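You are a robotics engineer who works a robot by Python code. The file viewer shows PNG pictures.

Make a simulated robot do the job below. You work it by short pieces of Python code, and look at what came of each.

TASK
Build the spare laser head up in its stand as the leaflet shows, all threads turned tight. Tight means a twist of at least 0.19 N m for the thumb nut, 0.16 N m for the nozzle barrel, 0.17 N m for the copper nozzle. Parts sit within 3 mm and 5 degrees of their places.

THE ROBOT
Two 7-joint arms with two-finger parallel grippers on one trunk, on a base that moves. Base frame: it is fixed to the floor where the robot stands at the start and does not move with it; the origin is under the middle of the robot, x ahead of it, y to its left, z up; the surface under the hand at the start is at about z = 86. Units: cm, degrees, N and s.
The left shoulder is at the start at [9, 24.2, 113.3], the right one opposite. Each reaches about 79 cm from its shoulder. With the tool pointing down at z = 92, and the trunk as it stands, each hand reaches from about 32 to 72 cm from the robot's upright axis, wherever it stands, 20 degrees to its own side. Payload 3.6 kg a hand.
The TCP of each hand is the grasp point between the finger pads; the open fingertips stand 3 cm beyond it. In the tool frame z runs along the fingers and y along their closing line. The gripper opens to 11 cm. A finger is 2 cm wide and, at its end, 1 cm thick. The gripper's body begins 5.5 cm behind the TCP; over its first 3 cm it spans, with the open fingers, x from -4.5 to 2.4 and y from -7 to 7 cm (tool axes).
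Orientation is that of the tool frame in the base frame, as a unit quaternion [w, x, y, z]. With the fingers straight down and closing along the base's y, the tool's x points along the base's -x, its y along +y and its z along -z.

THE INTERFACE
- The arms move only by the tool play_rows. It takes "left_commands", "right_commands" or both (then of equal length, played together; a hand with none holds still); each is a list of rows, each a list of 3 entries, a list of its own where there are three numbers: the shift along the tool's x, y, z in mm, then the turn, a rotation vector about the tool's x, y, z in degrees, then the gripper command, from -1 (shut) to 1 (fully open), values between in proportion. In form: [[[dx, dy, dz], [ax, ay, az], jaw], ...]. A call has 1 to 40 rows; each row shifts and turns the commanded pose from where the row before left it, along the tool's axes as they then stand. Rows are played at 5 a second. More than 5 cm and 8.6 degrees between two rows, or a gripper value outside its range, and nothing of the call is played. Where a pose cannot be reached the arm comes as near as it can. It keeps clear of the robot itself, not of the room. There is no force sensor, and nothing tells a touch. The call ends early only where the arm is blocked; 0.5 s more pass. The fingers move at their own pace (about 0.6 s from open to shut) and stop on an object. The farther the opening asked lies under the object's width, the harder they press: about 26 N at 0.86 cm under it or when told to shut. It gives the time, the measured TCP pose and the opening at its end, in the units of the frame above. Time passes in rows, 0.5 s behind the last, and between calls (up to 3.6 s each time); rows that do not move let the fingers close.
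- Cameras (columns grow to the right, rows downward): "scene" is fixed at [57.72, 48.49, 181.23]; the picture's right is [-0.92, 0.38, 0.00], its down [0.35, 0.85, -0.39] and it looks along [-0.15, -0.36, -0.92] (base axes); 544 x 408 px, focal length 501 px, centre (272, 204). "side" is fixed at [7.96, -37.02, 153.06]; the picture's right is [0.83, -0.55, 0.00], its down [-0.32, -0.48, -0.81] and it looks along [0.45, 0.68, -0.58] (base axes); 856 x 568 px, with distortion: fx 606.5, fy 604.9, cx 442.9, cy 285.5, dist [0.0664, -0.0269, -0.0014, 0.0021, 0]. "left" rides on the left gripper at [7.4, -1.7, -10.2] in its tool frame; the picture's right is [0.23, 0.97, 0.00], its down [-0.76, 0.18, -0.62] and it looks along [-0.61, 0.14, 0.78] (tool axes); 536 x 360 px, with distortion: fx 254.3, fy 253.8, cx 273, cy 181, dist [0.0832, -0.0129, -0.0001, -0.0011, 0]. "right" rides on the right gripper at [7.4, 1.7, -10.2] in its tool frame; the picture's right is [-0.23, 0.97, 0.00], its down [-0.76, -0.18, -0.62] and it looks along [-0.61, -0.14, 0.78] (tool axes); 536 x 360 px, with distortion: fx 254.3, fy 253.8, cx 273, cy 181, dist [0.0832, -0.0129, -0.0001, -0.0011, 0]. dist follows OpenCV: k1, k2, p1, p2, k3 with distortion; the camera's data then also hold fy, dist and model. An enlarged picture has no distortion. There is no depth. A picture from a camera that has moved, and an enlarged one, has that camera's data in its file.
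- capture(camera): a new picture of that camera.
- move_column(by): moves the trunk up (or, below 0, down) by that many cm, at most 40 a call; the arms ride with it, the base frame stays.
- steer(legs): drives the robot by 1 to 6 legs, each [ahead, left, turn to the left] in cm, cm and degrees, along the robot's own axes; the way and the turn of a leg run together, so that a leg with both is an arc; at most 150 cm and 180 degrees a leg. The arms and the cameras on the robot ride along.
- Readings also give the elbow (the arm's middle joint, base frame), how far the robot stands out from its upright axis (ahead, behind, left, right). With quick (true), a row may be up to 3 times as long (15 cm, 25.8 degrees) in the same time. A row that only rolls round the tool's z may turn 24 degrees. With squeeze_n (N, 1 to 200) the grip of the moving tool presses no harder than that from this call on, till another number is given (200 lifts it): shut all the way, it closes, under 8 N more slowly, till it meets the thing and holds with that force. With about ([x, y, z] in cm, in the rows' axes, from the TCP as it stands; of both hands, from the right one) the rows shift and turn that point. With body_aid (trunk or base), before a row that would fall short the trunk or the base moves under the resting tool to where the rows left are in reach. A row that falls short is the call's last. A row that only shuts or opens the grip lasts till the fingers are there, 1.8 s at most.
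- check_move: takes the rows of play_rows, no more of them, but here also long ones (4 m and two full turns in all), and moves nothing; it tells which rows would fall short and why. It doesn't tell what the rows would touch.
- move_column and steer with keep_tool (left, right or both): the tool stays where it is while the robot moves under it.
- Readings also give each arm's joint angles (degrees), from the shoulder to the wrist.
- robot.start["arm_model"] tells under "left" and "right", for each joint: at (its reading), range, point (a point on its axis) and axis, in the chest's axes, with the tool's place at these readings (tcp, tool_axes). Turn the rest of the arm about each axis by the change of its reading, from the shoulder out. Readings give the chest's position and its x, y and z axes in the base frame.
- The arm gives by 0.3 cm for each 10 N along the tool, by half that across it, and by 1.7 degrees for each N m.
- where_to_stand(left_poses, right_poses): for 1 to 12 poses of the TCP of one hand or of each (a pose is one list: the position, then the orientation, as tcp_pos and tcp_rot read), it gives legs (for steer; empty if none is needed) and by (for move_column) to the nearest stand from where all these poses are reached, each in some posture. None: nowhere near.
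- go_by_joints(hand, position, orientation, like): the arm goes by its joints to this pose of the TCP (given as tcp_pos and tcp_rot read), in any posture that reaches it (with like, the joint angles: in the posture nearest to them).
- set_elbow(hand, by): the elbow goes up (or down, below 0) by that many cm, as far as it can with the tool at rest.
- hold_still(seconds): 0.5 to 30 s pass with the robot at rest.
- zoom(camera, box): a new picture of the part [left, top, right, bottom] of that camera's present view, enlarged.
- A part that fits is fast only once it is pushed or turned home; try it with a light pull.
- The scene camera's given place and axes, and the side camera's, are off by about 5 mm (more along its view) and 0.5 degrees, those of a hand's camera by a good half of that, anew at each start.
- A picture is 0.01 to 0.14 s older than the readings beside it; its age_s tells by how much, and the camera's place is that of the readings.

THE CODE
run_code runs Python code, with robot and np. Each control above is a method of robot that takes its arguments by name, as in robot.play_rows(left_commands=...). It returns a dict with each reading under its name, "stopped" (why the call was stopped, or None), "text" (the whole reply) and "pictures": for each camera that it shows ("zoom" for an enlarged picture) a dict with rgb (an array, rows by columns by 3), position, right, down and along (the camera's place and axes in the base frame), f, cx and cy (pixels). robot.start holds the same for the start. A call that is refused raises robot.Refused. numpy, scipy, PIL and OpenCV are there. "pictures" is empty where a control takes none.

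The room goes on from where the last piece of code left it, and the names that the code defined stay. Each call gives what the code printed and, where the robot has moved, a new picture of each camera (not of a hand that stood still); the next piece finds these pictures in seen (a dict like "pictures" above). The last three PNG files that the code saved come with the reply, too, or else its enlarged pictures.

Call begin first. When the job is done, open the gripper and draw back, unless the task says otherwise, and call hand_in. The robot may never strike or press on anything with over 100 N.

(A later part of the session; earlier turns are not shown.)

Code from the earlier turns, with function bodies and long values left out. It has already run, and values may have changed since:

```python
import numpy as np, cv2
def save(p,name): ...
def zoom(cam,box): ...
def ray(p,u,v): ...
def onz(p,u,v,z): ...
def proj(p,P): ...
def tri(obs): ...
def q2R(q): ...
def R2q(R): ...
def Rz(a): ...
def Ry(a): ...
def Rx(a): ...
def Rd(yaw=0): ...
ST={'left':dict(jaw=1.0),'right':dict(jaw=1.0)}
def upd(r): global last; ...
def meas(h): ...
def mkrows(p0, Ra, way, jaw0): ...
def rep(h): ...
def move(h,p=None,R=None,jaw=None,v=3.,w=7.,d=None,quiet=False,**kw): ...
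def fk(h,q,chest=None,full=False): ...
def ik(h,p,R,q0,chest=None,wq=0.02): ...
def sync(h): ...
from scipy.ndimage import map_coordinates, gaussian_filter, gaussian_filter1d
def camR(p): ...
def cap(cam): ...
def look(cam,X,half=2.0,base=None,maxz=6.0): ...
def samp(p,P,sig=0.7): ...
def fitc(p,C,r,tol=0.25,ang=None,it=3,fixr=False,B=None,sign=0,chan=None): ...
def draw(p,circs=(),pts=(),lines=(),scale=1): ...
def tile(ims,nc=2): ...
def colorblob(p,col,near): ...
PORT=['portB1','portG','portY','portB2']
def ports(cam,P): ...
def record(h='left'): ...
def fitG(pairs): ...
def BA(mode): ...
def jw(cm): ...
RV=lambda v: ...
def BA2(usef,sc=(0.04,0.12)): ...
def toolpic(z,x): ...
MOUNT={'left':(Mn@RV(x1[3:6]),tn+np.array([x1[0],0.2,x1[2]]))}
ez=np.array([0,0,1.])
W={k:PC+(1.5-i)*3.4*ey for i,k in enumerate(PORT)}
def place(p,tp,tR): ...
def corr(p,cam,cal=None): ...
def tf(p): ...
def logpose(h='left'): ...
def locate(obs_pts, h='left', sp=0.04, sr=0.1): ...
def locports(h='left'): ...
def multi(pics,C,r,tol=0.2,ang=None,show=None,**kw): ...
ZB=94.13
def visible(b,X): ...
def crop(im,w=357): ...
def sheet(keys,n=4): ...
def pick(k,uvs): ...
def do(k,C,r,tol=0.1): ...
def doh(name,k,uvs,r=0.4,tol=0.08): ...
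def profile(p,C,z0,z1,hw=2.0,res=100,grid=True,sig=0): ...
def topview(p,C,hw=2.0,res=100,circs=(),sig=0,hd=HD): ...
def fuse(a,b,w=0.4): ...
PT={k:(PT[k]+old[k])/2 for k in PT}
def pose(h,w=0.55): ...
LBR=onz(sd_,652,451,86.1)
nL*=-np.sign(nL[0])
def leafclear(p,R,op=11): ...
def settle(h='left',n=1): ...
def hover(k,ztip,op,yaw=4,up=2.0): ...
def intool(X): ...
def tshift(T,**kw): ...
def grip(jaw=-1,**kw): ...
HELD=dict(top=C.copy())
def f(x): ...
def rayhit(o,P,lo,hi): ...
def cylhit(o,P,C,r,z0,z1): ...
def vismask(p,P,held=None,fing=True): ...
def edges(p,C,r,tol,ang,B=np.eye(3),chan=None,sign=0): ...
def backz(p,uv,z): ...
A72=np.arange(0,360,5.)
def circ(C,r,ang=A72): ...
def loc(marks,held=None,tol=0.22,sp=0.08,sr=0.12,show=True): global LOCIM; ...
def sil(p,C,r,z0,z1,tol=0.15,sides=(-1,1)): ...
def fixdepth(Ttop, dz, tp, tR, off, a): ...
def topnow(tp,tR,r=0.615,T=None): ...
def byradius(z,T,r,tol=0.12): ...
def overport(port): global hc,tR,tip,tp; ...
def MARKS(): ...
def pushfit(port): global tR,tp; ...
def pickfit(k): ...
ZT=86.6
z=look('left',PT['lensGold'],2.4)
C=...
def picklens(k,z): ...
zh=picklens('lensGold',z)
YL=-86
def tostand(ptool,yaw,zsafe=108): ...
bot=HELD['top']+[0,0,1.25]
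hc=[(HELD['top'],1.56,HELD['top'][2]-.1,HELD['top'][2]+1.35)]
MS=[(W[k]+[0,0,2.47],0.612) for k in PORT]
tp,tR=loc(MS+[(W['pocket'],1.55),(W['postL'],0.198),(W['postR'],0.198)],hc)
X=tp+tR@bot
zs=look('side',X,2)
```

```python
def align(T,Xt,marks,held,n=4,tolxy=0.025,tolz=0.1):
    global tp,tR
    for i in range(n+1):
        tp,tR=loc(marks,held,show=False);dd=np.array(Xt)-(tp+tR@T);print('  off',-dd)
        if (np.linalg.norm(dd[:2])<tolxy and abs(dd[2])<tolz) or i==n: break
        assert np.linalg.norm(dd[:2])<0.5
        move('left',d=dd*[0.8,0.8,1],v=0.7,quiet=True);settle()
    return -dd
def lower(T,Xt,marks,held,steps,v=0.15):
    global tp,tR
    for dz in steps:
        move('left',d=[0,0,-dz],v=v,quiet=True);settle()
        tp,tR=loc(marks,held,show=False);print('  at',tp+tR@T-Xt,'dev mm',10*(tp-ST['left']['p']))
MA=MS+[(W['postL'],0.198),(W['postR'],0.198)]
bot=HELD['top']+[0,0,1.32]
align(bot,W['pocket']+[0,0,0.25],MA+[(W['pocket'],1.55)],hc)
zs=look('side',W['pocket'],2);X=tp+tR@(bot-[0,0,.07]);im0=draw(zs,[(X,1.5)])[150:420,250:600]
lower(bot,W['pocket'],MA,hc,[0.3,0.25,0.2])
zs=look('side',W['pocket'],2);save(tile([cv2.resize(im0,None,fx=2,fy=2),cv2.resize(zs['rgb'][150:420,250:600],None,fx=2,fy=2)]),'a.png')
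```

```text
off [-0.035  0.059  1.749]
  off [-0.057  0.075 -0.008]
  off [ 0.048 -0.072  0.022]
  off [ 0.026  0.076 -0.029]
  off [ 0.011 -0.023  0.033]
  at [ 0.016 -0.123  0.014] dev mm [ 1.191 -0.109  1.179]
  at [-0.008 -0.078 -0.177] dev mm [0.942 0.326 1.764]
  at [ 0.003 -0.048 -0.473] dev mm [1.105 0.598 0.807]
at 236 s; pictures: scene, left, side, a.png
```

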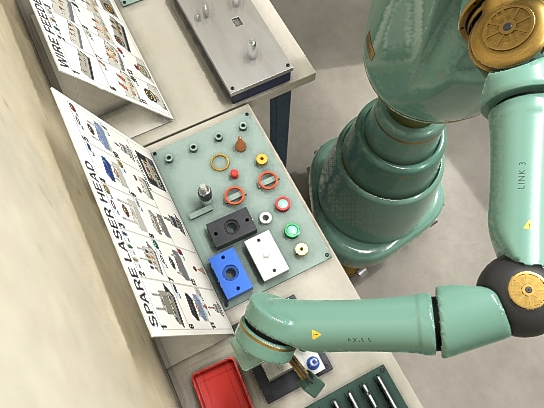

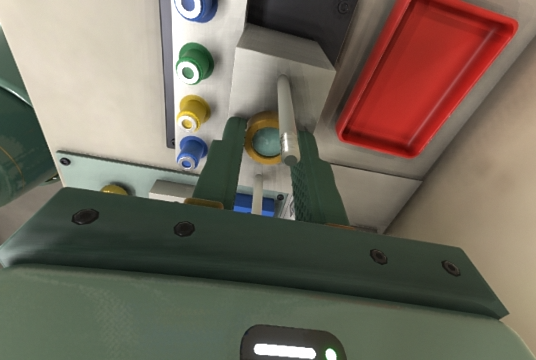

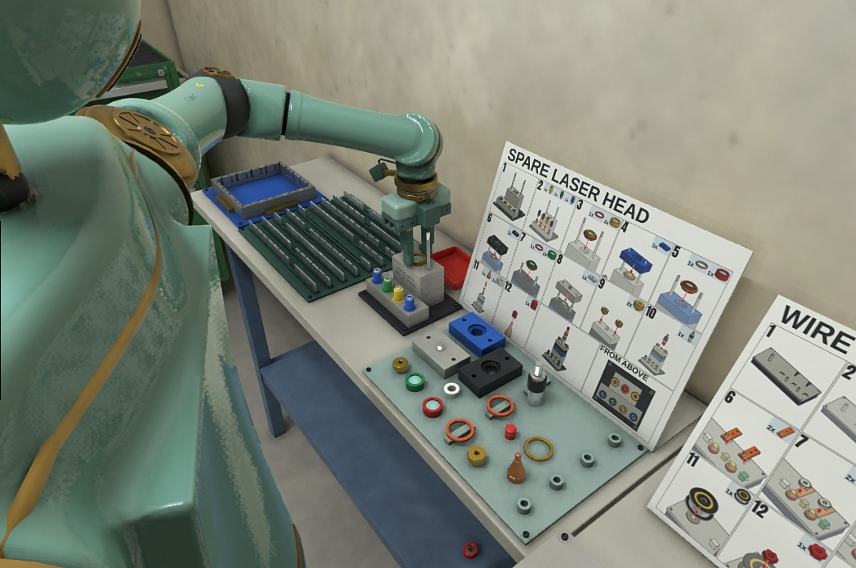

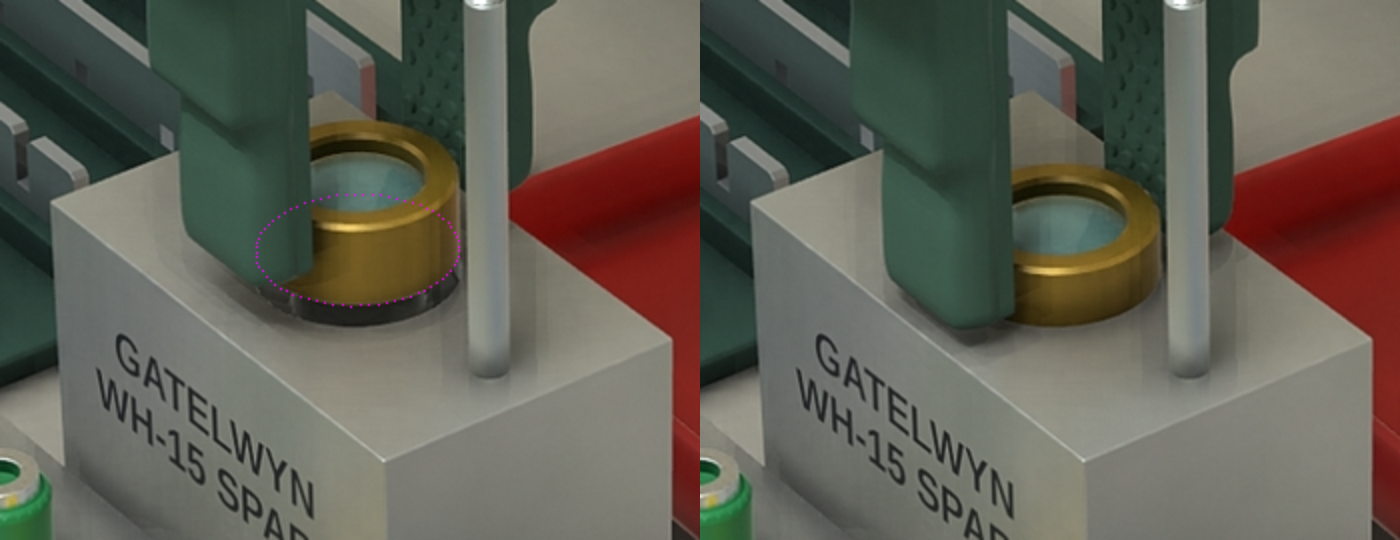

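```python
lower(bot,W['pocket'],MA,hc,[0.15,0.15])
dev=tp[2]-ST['left']['p'][2]
move('left',d=[0,0,dev-0.08],quiet=True)
grip(jw(3.8));move('left',d=[0,0,3.5],v=1,quiet=True);settle()
def checktop(X,r,tol=0.1,marks=None,show='',half=2.4):
    tp,tR=loc(marks or MA,show=False)
    z=place(look('left',X,half),tp,tR);zs=look('side',X,2)
    obs=[]
    for p in (z,zs):
        m=vismask(p,circ(X,r+tol))&vismask(p,circ(X,r-tol))
        C,r_,q=fitc(p,X,r,tol,ang=A72[m]);obs.append((p,*proj(p,C)));print('   ',C-X,round(r_,3),m.sum())
    C,e=tri(obs);print(show,'top',C,'rel',C-X,e)
    return C,z,zs
C,z,zs=checktop(W['pocket']+[0,0,0.82],1.015,show='lens')
save(tile([draw(z,[(C,1.015)]),profile(zs,W['pocket'],92.5,96.5,2.6,100)]),'a.png')
```

```text
at [ 0.017 -0.038 -0.505] dev mm [1.195 0.663 1.987]
  at [ 0.013 -0.045 -0.515] dev mm [1.126 0.526 3.386]
left p [53.72 39.86 97.33] err(mm) [ 1.262 -0.924 -0.499] rot [ 0.168 -0.156 -0.028] open 3.76 J [54.4, 80.9, -66.1, 88.1, 110.4, -88.5, -35.9] stop None
    [ 0.008 -0.056  0.   ] 1.021 57
    [0.052 0.016 0.   ] 1.011 72
lens top [53.694 40.042 94.993] rel [ 0.01  -0.041  0.043] [0.007529603470868406, 0.007529603470867481]
at 241 s; pictures: scene, left, side, a.png
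```

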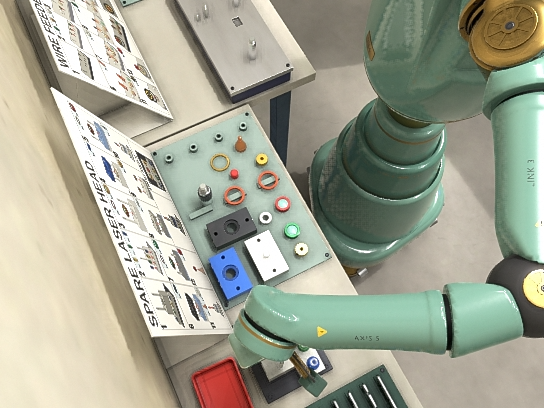

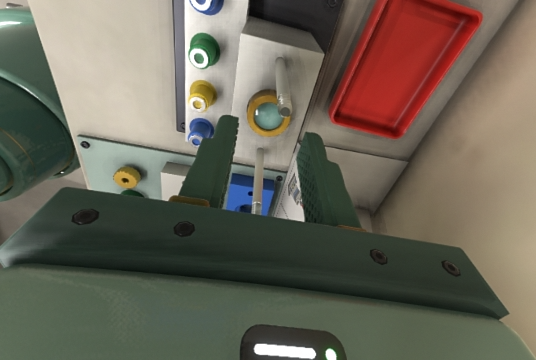

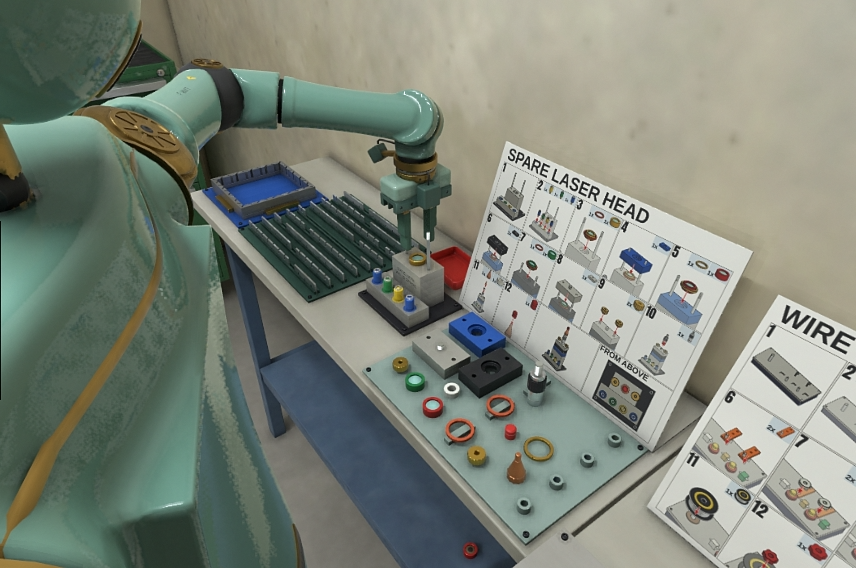

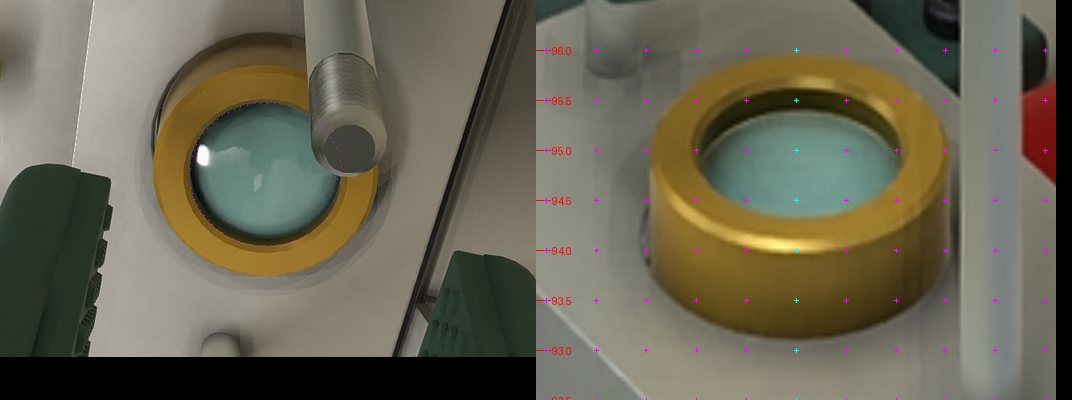

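```python
def leave(z=108):
    move('left',np.r_[ST['left']['p'][:2],max(z,ST['left']['p'][2])],v=2,quiet=True)
    move('left',[49,26,ST['left']['p'][2]],Rd(4),quiet=True)
def twoview(X,r,tol=0.15,half=2.6,show=''):
    z=look('left',X,half);zs=look('side',X,2);obs=[]
    for p in (z,zs):
        m=vismask(p,circ(X,r+tol))&vismask(p,circ(X,r-tol))
        C,r_,q=fitc(p,X,r,tol,ang=A72[m]);obs.append((p,*proj(p,C)));print('   ',C,round(r_,3),m.sum())
    C,e=tri(obs);print(show,C,e,'tool',intool(C));return C,z,zs
leave()
hover('ringO2',87.35,5.2,up=2.0)
C,z,zs=twoview(np.r_[PT['ringO2'][:2],87.7],1.58,0.15)
save(tile([topview(z,C,2.4,100,(1.56,2.0)),topview(zs,C,2.4,100,(1.56,2.0))]),'a.png')
```

```text
left p [48.8   9.53 92.37] err(mm) [-1.165  0.163  0.2  ] rot [ 0.115  0.004 -0.216] open 5.15 J [58.1, 46.5, -73.5, 101.1, 95.8, -101.8, 105.4] stop None
    [48.944  9.466 87.7  ] 1.551 72
    [48.896  9.489 87.7  ] 1.549 49
 [48.901  9.465 87.737] [0.02401245299797835, 0.024012452997994534] tool [-0.044 -0.066  4.624]
at 249 s; pictures: scene, left, side, a.png
```

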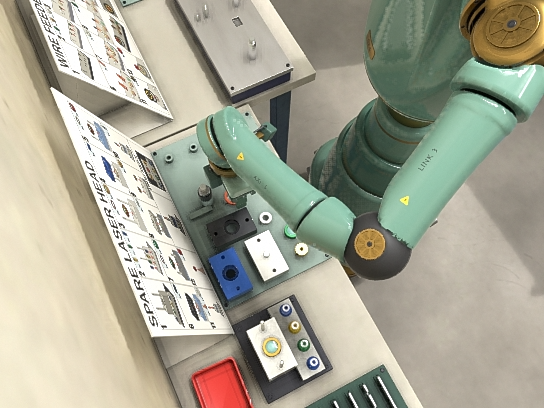

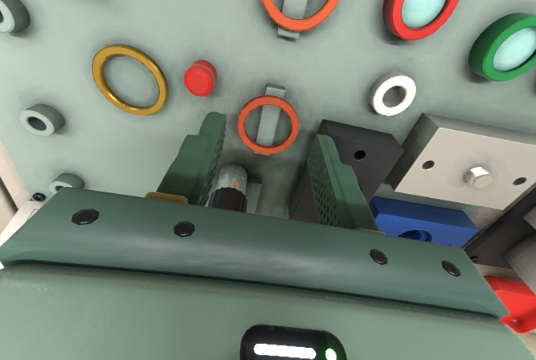

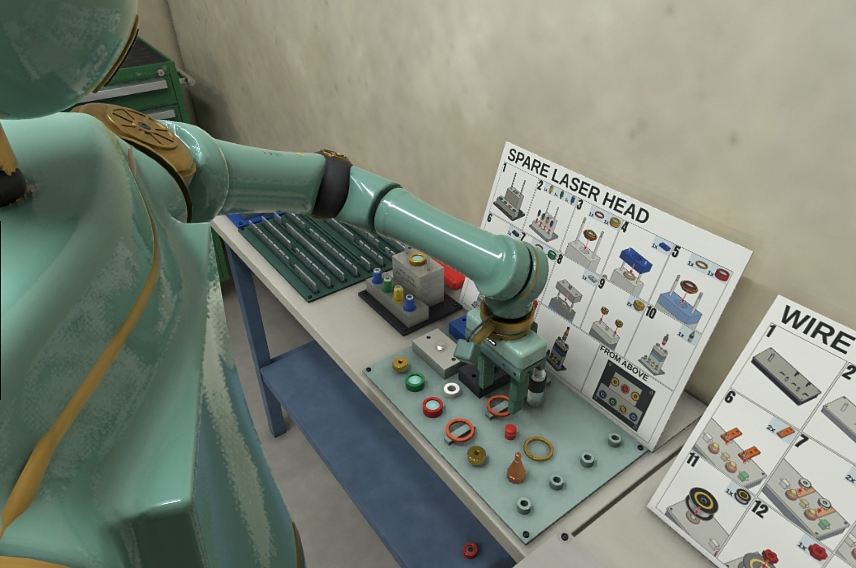

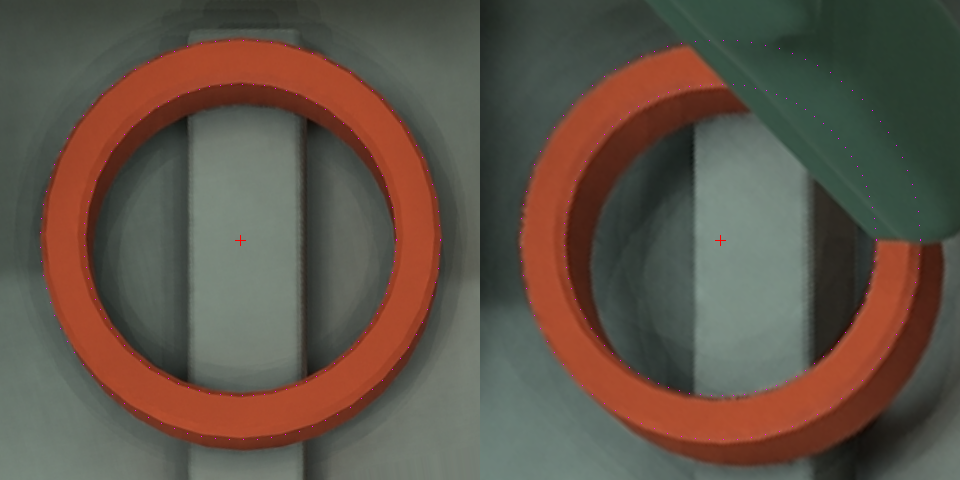

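```python
def pickring(C,tz=2.58,op=4.6):
    T=intool(C);move('left',jaw=jw(op),quiet=True)
    tshift([T[0],T[1],T[2]-tz-0.6],v=1,quiet=True);settle()
    z=look('left',C,2.6);m=vismask(z,circ(C,1.7));C1,r,q=fitc(z,C,1.55,0.15,ang=A72[m]);T=intool(C1);print('mid',T,r)
    tshift([T[0],T[1],T[2]-tz],v=0.4,quiet=True);settle()
    z=look('left',C,2.6);m=vismask(z,circ(C,1.7));C1,r,q=fitc(z,C,1.55,0.15,ang=A72[m]);T=intool(C1);print('low',T,r);rep('left')
    grip()
    move('left',d=[0,0,1.0],v=0.5,quiet=True);move('left',np.r_[ST['left']['p'][:2],100],quiet=True);settle()
    p,R=pose('left');z=tf(look('left',p+R@T,2.6));T,r,q=fitc(z,np.array([T[0],0,T[2]]),1.55,0.15);T,r,q=fitc(z,T,1.55,0.06);HELD['top']=T;print('held',T,r)
    return z
zh=pickring(C)
LENS=np.array([53.694,40.042,95.03])
bot=HELD['top']+[0,0,0.36]
tostand(LENS+[-0.1,-0.03,1.2]-Rd(YL)@bot,YL)
hc=[(HELD['top'],2.05,HELD['top'][2]-.1,HELD['top'][2]+0.4)]
tp,tR=loc(MA,hc);X=tp+tR@HELD['top'];print(tp+tR@bot-LENS)
zs=look('side',X,2)
m=vismask(zs,circ(X,1.7))&vismask(zs,circ(X,1.4));Cs,r,q=fitc(zs,X,1.55,0.15,ang=A72[m]);print('side',Cs-X,r,m.sum())
save(tile([draw(zh,[(HELD['top'],1.55)]),cv2.resize(draw(zs,[(X,1.55),(X,2.0),(X-[0,0,.3],2.0)])[150:420,250:600],None,fx=2,fy=2)]),'a.png')
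```

```text
mid [0.101 0.01  3.221] 1.5535758330557918
low [-0.065 -0.051  2.525] 1.5533248899658423
left p [48.87  9.55 90.26] err(mm) [ 0.068  0.959 -0.049] rot [ 0.115  0.004 -0.331] open 4.53 J [55.9, 45.4, -73.6, 98.6, 92.7, -99.0, 103.1] stop None
left p [48.85  9.55 90.26] err(mm) [-0.132  0.959 -0.049] rot [ 0.111  0.119 -0.216] open 3.8 J [55.9, 45.4, -73.7, 98.6, 92.7, -99.1, 103.1] stop None
held [-0.092  0.019  2.525] 1.5658097531710096
left p [53.75 40.18 99.2 ] err(mm) [1.818 0.776 0.846] rot [ 0.168 -0.156  0.05 ] open 3.8 J [50.1, 81.3, -59.0, 88.3, 111.5, -92.2, -34.9] stop None
loc [53.741 40.219 99.222] d [0.073 0.074 0.06  0.012 0.093 0.12 ] n 272 med mm 0.051 dev from cmd mm [1.732 1.169 1.062]
[0.073 0.092 1.306]
side [0.124 0.234 0.   ] 1.5557237062652622 41
at 263 s; pictures: scene, left, side, a.png
```

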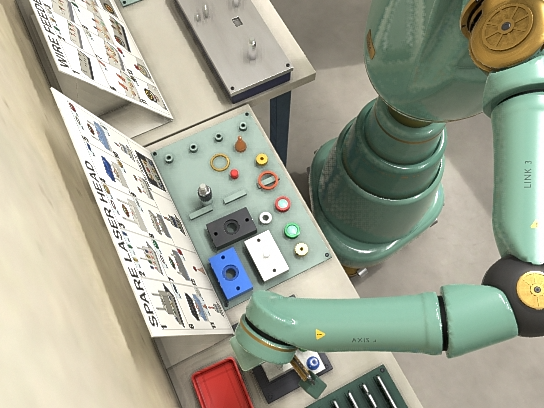

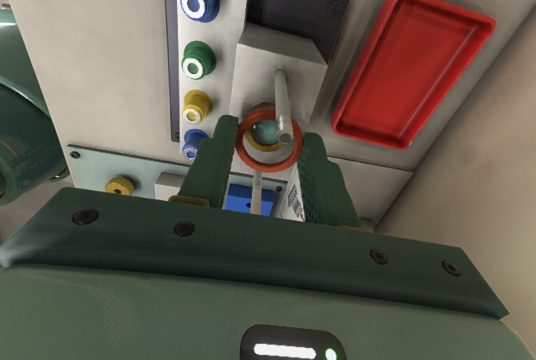

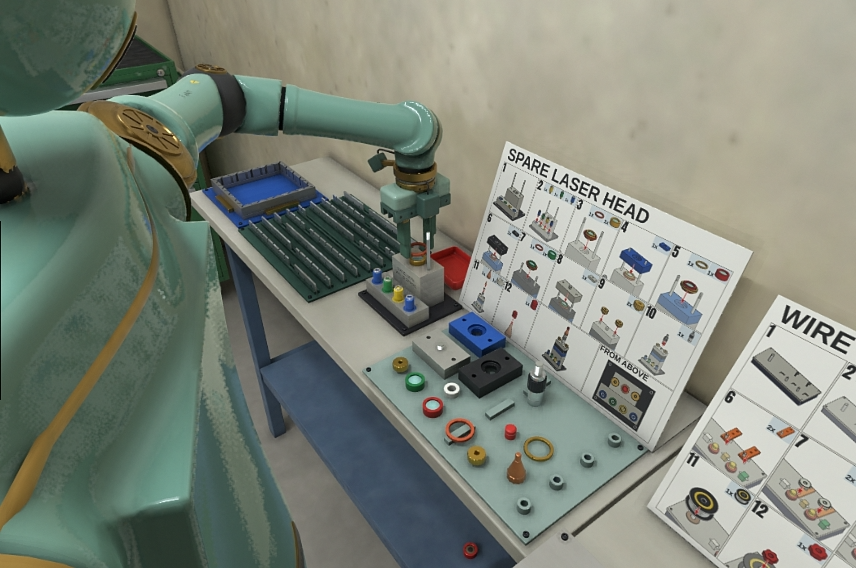

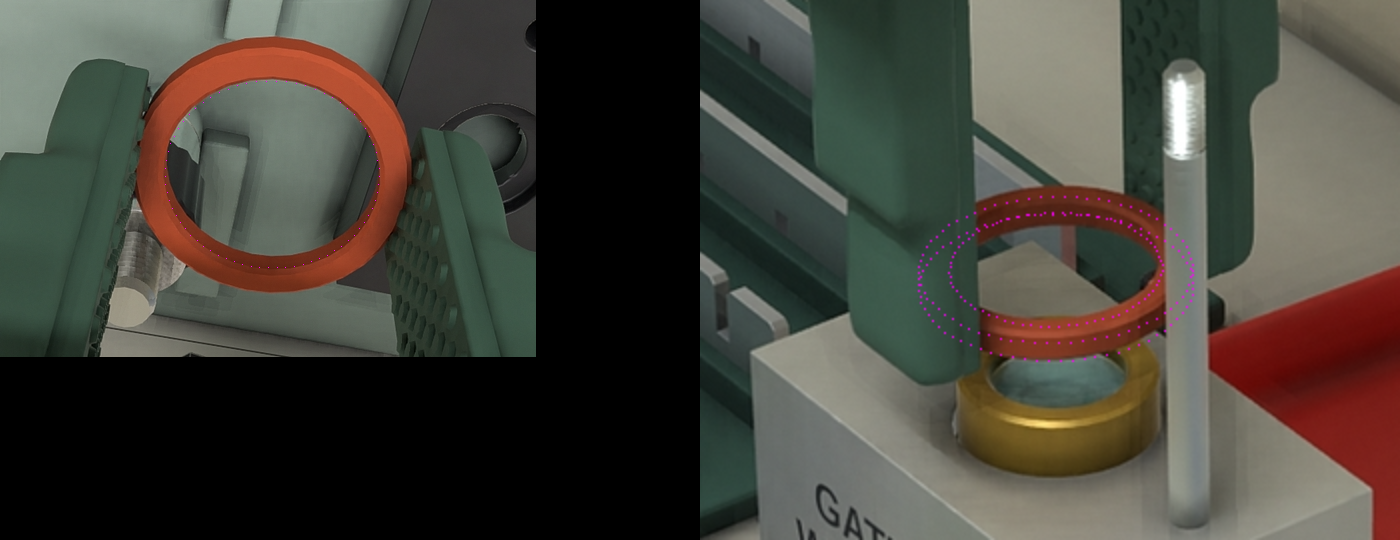

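```python
def heldtri(T,r,tol=0.15):
    X=tp+tR@T;zs=look('side',X,2);zs['tool']=(tp,tR)
    for t in (tol,0.08):
        m=vismask(zs,circ(X,r+t))&vismask(zs,circ(X,r-t));Cs,r_,q=fitc(zs,X,r,t,ang=A72[m],fixr=True)
        cam=tp+tR@MOUNT['left'][1];d1=tp+tR@T-cam;d2=Cs-zs['position']
        s=np.linalg.lstsq(np.stack([d1,-d2],1),zs['position']-cam,rcond=None)[0]
        X=cam+d1*s[0];gap=np.linalg.norm(X-zs['position']-d2*s[1])
    T2=tR.T@(X-tp);print('heldtri',T,'->',T2,'gap',round(gap,3));return T2,zs
HELD['top'],zs=heldtri(HELD['top'],1.55,0.25)
bot=HELD['top']+[0,0,0.36]
def sidecrop(X,circs=(),w=170,h=130,s=2):
    zs=look('side',X,2);u,v=proj(zs,X).astype(int);im=draw(zs,circs,scale=s);return im[max(0,(v-h)*s):(v+h)*s,max(0,(u-w)*s):(u+w)*s]
align(bot,LENS+[0,0,0.2],MA,hc,tolxy=0.04)
X=tp+tR@HELD['top'];im0=sidecrop(LENS,[(X,1.55)])
lower(bot,LENS,MA,hc,[0.3,0.25]);im1=sidecrop(LENS)
save(tile([im0,im1,look('left',LENS,2.6)['rgb']]),'a.png')
```

```text
heldtri [-0.092  0.019  2.525] -> [-0.021  0.005  2.402] gap 0.022
  off [0.054 0.162 1.231]
  off [-0.1    0.002 -0.055]
  off [ 0.06  -0.066  0.07 ]
  off [-0.015 -0.021 -0.075]
  at [-0.047  0.016 -0.209] dev mm [0.838 0.514 0.145]
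  at [-0.003 -0.05  -0.498] dev mm [ 1.289 -0.143 -0.25 ]
at 268 s; pictures: scene, left, side, a.png
```

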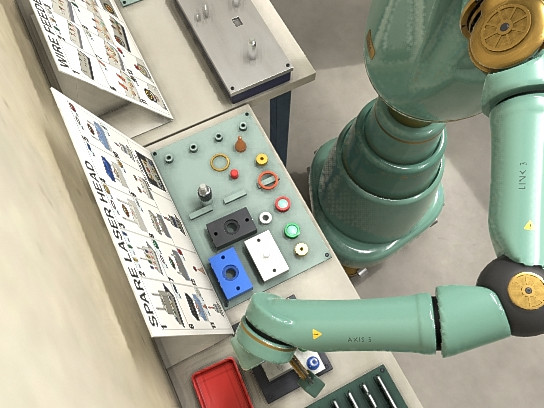

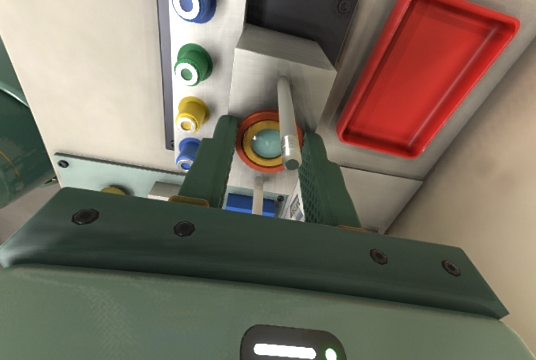

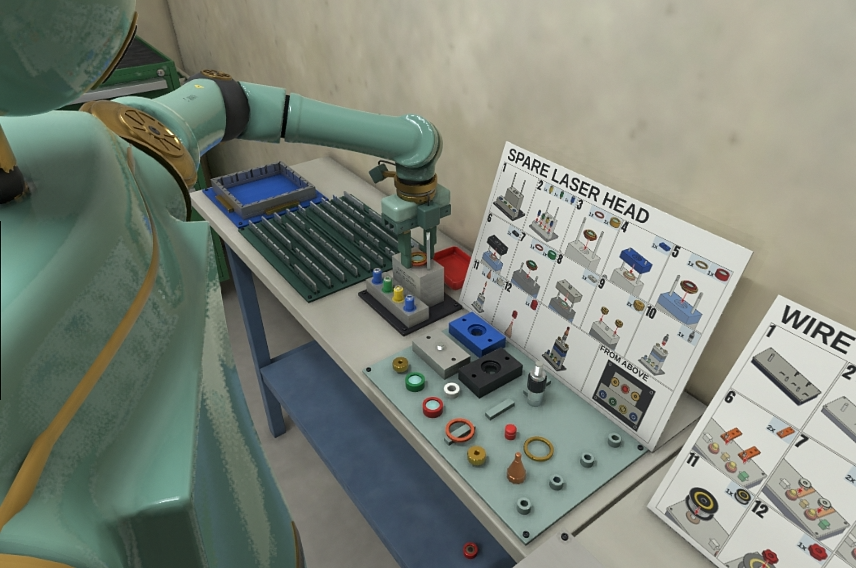

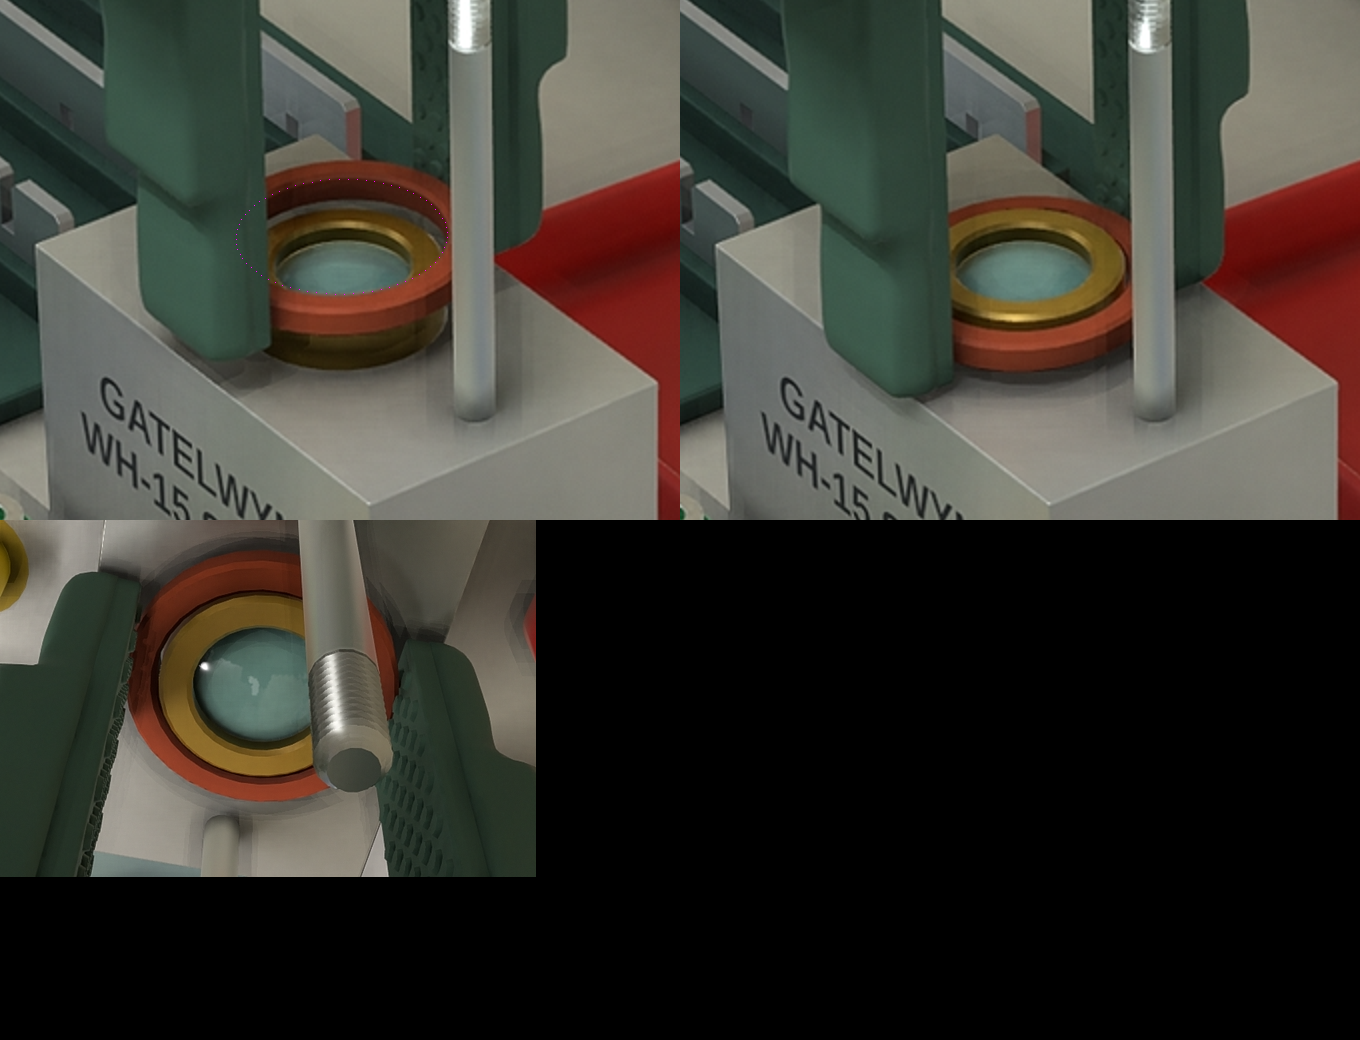

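```python
lower(bot,LENS,MA,hc,[0.13])
grip(jw(4.7));move('left',d=[0,0,3.5],v=1,quiet=True);settle()
im=sidecrop(LENS,[(np.r_[LENS[:2],ZB+0.06],2.0),(np.r_[LENS[:2],ZB+0.34],2.0)],s=3)
save(tile([im,look('left',LENS,2.6)['rgb']]),'a.png')
```

```text
at [-0.065 -0.013 -0.533] dev mm [0.658 0.218 0.705]
left p [53.67 40.03 97.16] err(mm) [ 1.127  0.065 -0.289] rot [-0.162 -0.006  0.05 ] open 5.19 J [48.1, 80.1, -59.6, 87.2, 109.5, -88.6, -36.5] stop None
at 272 s; pictures: scene, left, side
```

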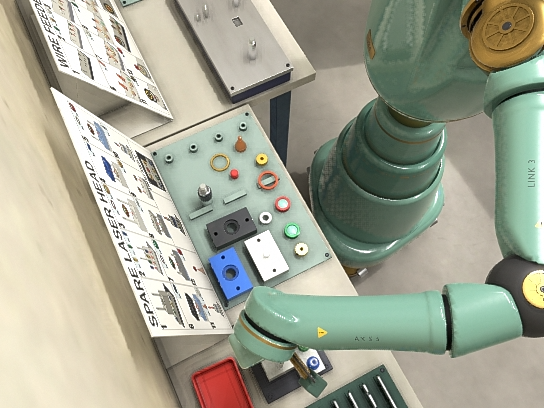

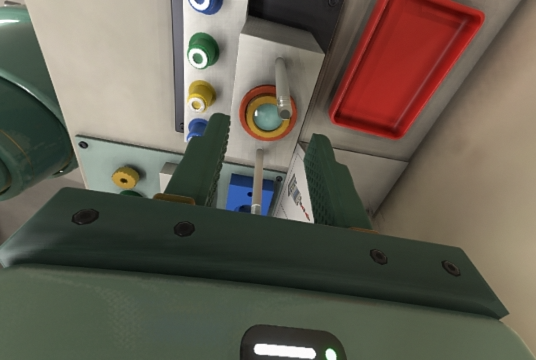

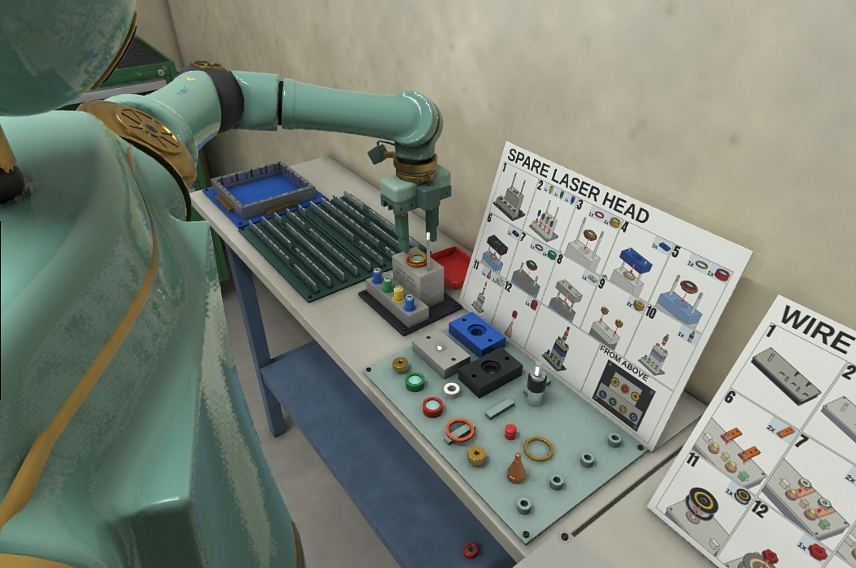

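```python
rep('left')
im=sidecrop(LENS,[(np.r_[LENS[:2],ZB+0.06],2.0),(np.r_[LENS[:2],ZB+0.34],2.0)],w=110,h=80,s=3);print(im.shape)
save(tile([im,look('left',LENS,2.6)['rgb']]),'r1.png')
```

```text
left p [ 53.77  40.02 100.7 ] err(mm) [ 2.127 -0.035  0.111] rot [-0.084  0.078  0.05 ] open 4.69 J [51.0, 82.0, -57.8, 89.5, 113.1, -94.9, -33.4] stop None
(480, 660, 3)
at 272 s; pictures: r1.png
```

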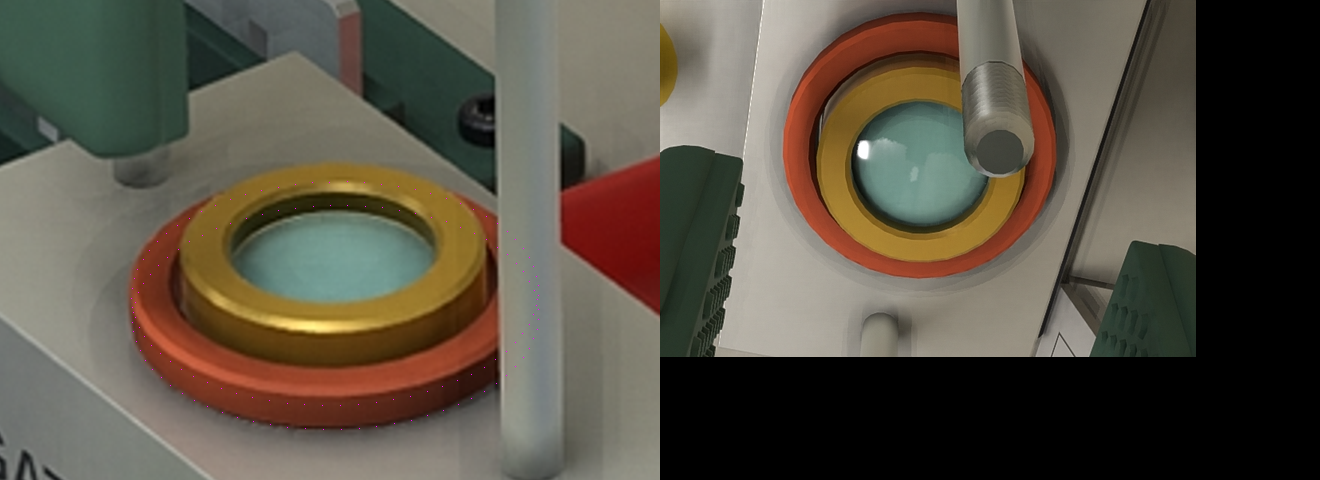

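```python
leave();move('left',[42,30,112],quiet=True)
uL=np.cross(ez,nL);uL/=np.linalg.norm(uL);vL=np.cross(nL,uL)
def onleaf(y,z): 
    x=LBR[0]-(nL[1]*(y-LBR[1])+nL[2]*(z-LBR[2]))/nL[0];return np.array([x,y,z])
gs=np.linspace(-2.2,2.2,90)
for y,zz in [(24,91.5),(24,97),(31,97),(33,104),(18,103)]:
    X=onleaf(y,zz);a=look('side',X,4);b=look('scene',X,4);sc_=[]
    ds=np.arange(-1,1,0.03)
    for d in ds:
        P=X+nL*d+gs[:,None,None]*uL+gs[None,:,None]*vL
        A=gaussian_filter(samp(a,P,0).mean(2),1);B=gaussian_filter(samp(b,P,0).mean(2),1);sc_.append(np.corrcoef(A.ravel(),B.ravel())[0,1])
    print(X,'offset toward robot',ds[np.argmax(sc_)].round(2),np.max(sc_).round(2))
```

```text
[61.123 24.    91.5  ] offset toward robot 0.08 0.94
[62.86 24.   97.  ] offset toward robot 0.02 0.94
[62.272 31.    97.   ] offset toward robot -0.04 0.95
[ 64.314  33.    104.   ] offset toward robot -0.1 0.91
[ 65.259  18.    103.   ] offset toward robot 0.05 0.93
at 277 s; pictures: scene, left, side, 1093_zoom.png, 1095_zoom.png, 1097_zoom.png
```

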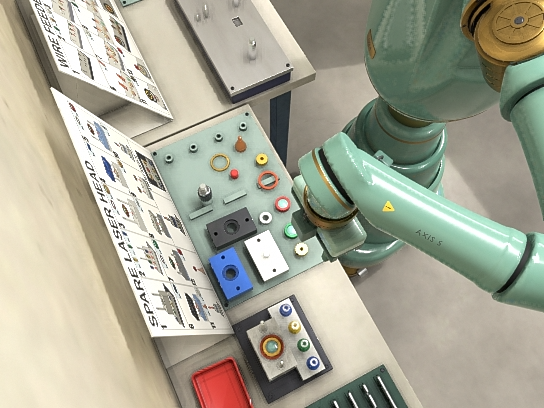

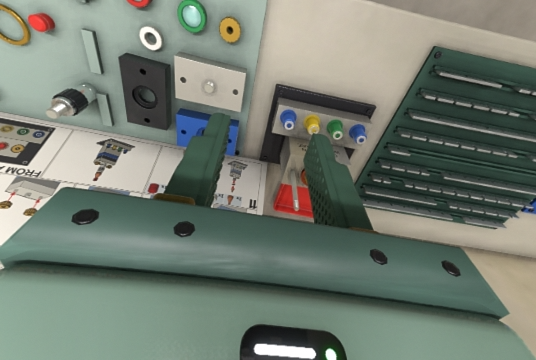

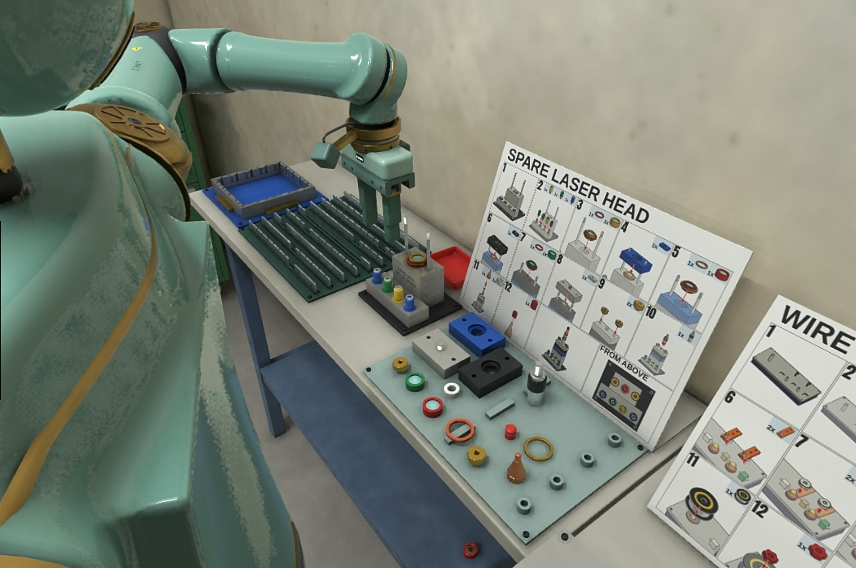

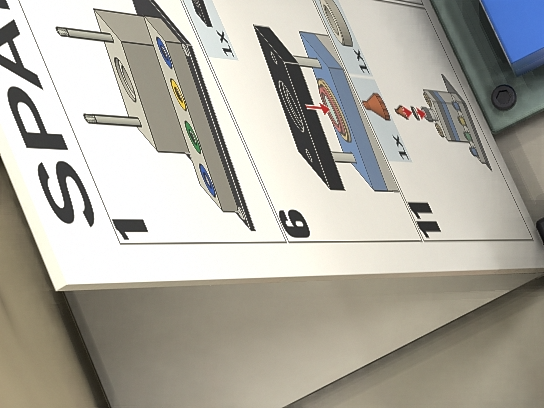

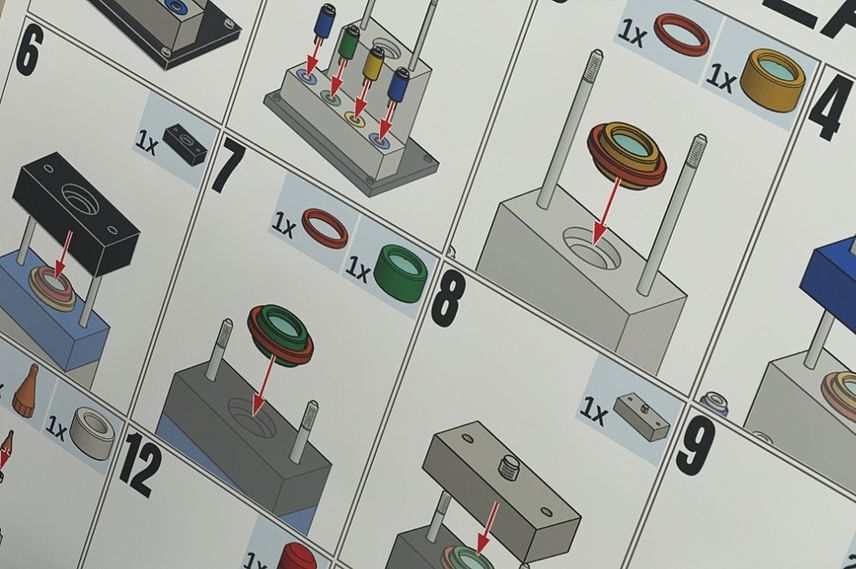

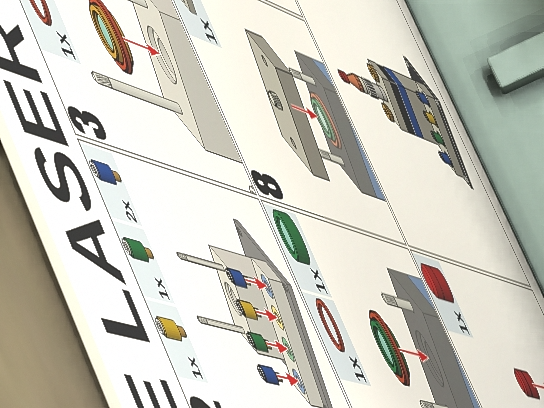

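```python
CB=(PT['blu_h1']+PT['blu_h2'])/2;CB[2]=88.62
move('left',[52,24,108],Rd(YL),jaw=jw(5.9),quiet=True);move('left',np.r_[CB[:2],98],v=2,quiet=True);settle();rep('left')
p,R=pose('left')
def L3(x): return [(p+R@np.array([x,-4,-11.5]),p+R@np.array([x,0,-11.5])),(p+R@np.array([x,-2,-9]),p+R@np.array([x,-2,-14]))]
X=p+R@np.array([8,-2,-10])
save(draw(look('side',X,9),lines=L3(10)+L3(12)),'r1.png');save(draw(look('scene',X,9),lines=L3(10)+L3(12)),'r2.png')
def holes(Xs,r=0.37,tol=0.12,tool=False):
    out=[];ims=[]
    for X in Xs:
        if tool:
            p,R=pose('left');z=tf(look('left',p+R@X,1.2))
        else: z=look('left',X,1.2)
        C,r_,q=fitc(z,X,r,min(2*tol,0.25));C,r_,q=fitc(z,C,r,tol/2);out.append(C);ims.append(crop(draw(z,[(C,r_)])));print('   hole',C,round(r_,3))
    return out,ims
H,ims=holes([np.r_[PT[k][:2],88.62] for k in('blu_h1','blu_h2')]);print([intool(h) for h in H],np.linalg.norm(H[0]-H[1]))
save(tile(ims),'r3.png')
```

```text
left p [55.54 24.34 97.85] err(mm) [ 1.53   0.651 -1.5  ] rot [-0.24  -0.089 -0.273] open 5.89 J [52.3, 61.2, -54.8, 93.3, 105.2, -106.9, -8.2] stop None
   hole [55.551 20.798 88.62 ] 0.381
   hole [55.1   27.438 88.62 ] 0.384
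[array([-3.488, -0.162,  9.306]), array([ 3.167, -0.167,  9.29 ])] 6.655557538211722
at 282 s; pictures: scene, left, side, r1.png, r2.png, r3.png
```

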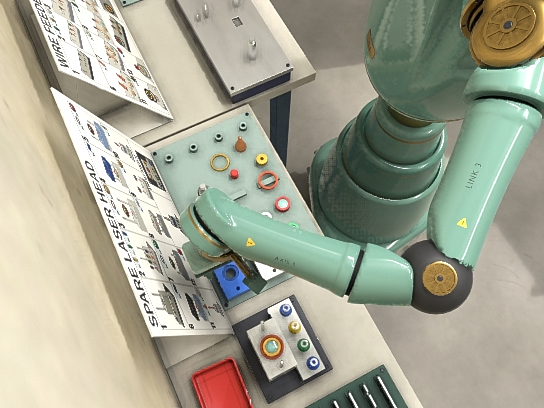

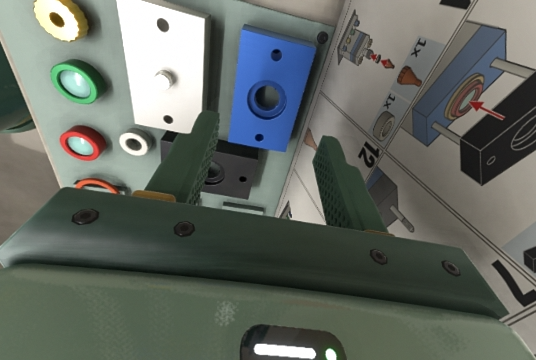

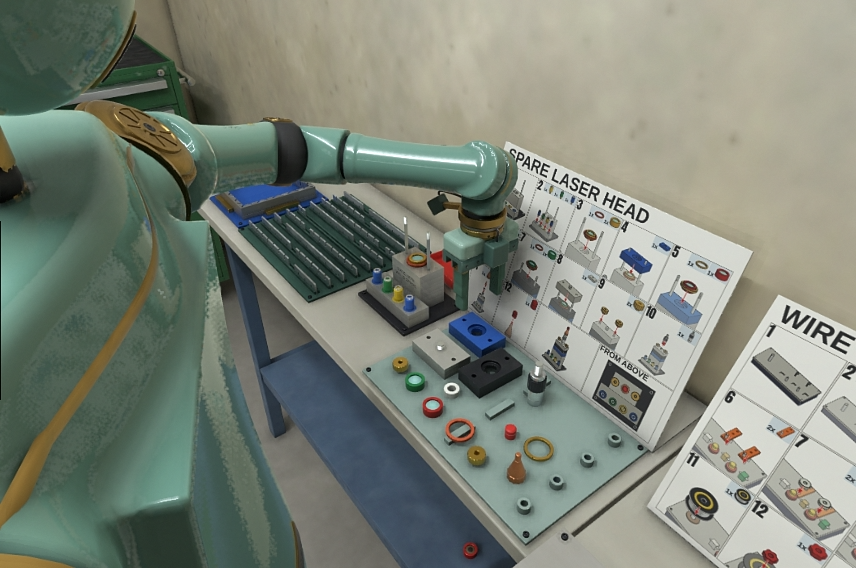

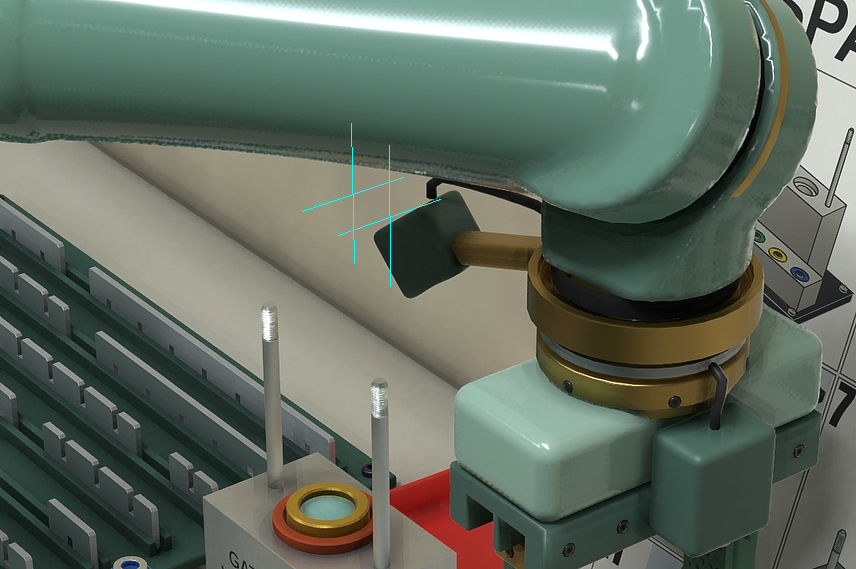

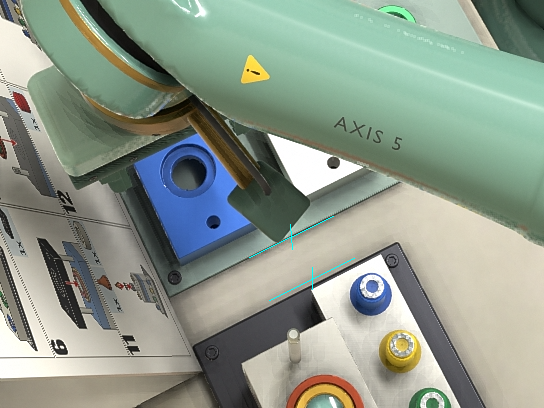

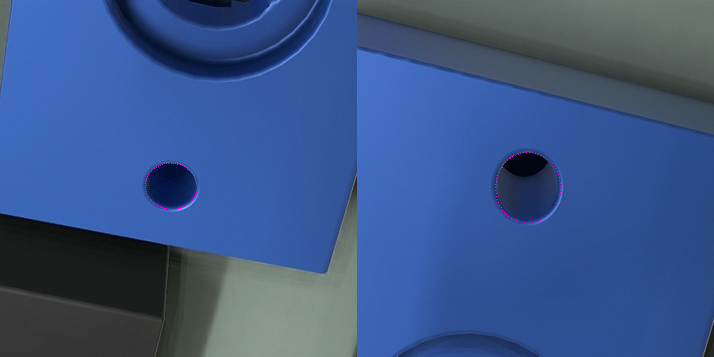

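```python
def platefix(Ts):
    c=MOUNT['left'][1];s=6.6/np.linalg.norm(Ts[0]-Ts[1]);Ts=[c+(t-c)*s for t in Ts];d=Ts[1]-Ts[0]
    return Ts,(Ts[0]+Ts[1])/2,np.degrees(np.arctan2(d[1],d[0]))
def platestep(Ts,tz,v=1):
    Ts,M,a=platefix(Ts);print('plate',M,'ang',round(a,2))
    R=ST['left']['R']@Rz(a);move('left',d=ST['left']['R']@np.array([M[0],M[1],M[2]-tz]),R=R,v=v,quiet=True);settle()
    H,ims=holes([np.array([-3.3,0,tz]),np.array([3.3,0,tz])],0.38,tool=True);return H,ims
H,ims=platestep([intool(h) for h in H],3.8)
H,ims=platestep(H,1.65,0.5);rep('left');print(platefix(H))
p,R=pose('left')
save(look('scene',p+[3,0,3],7),'r1.png');save(look('side',p+[1,0,2],7),'r2.png')
```

```text
plate [-0.097 -0.176  9.132] ang -0.04
   hole [-3.203 -0.009  3.8  ] 0.376
   hole [ 3.376 -0.009  3.8  ] 0.38
plate [ 0.064 -0.004  3.845] ang -0.0
   hole [-3.317 -0.052  1.65 ] 0.376
   hole [ 3.267 -0.043  1.65 ] 0.39
left p [55.5  24.29 90.48] err(mm) [2.904 0.609 0.068] rot [-0.24  -0.09  -0.318] open 5.89 J [45.3, 56.5, -55.3, 86.1, 94.9, -96.0, -15.8] stop None
([array([-3.344, -0.048,  1.681]), array([ 3.256, -0.04 ,  1.681])], array([-0.044, -0.044,  1.681]), np.float64(0.07327544033528141))
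at 285 s; pictures: scene, left, side, r1.png, r2.png
```

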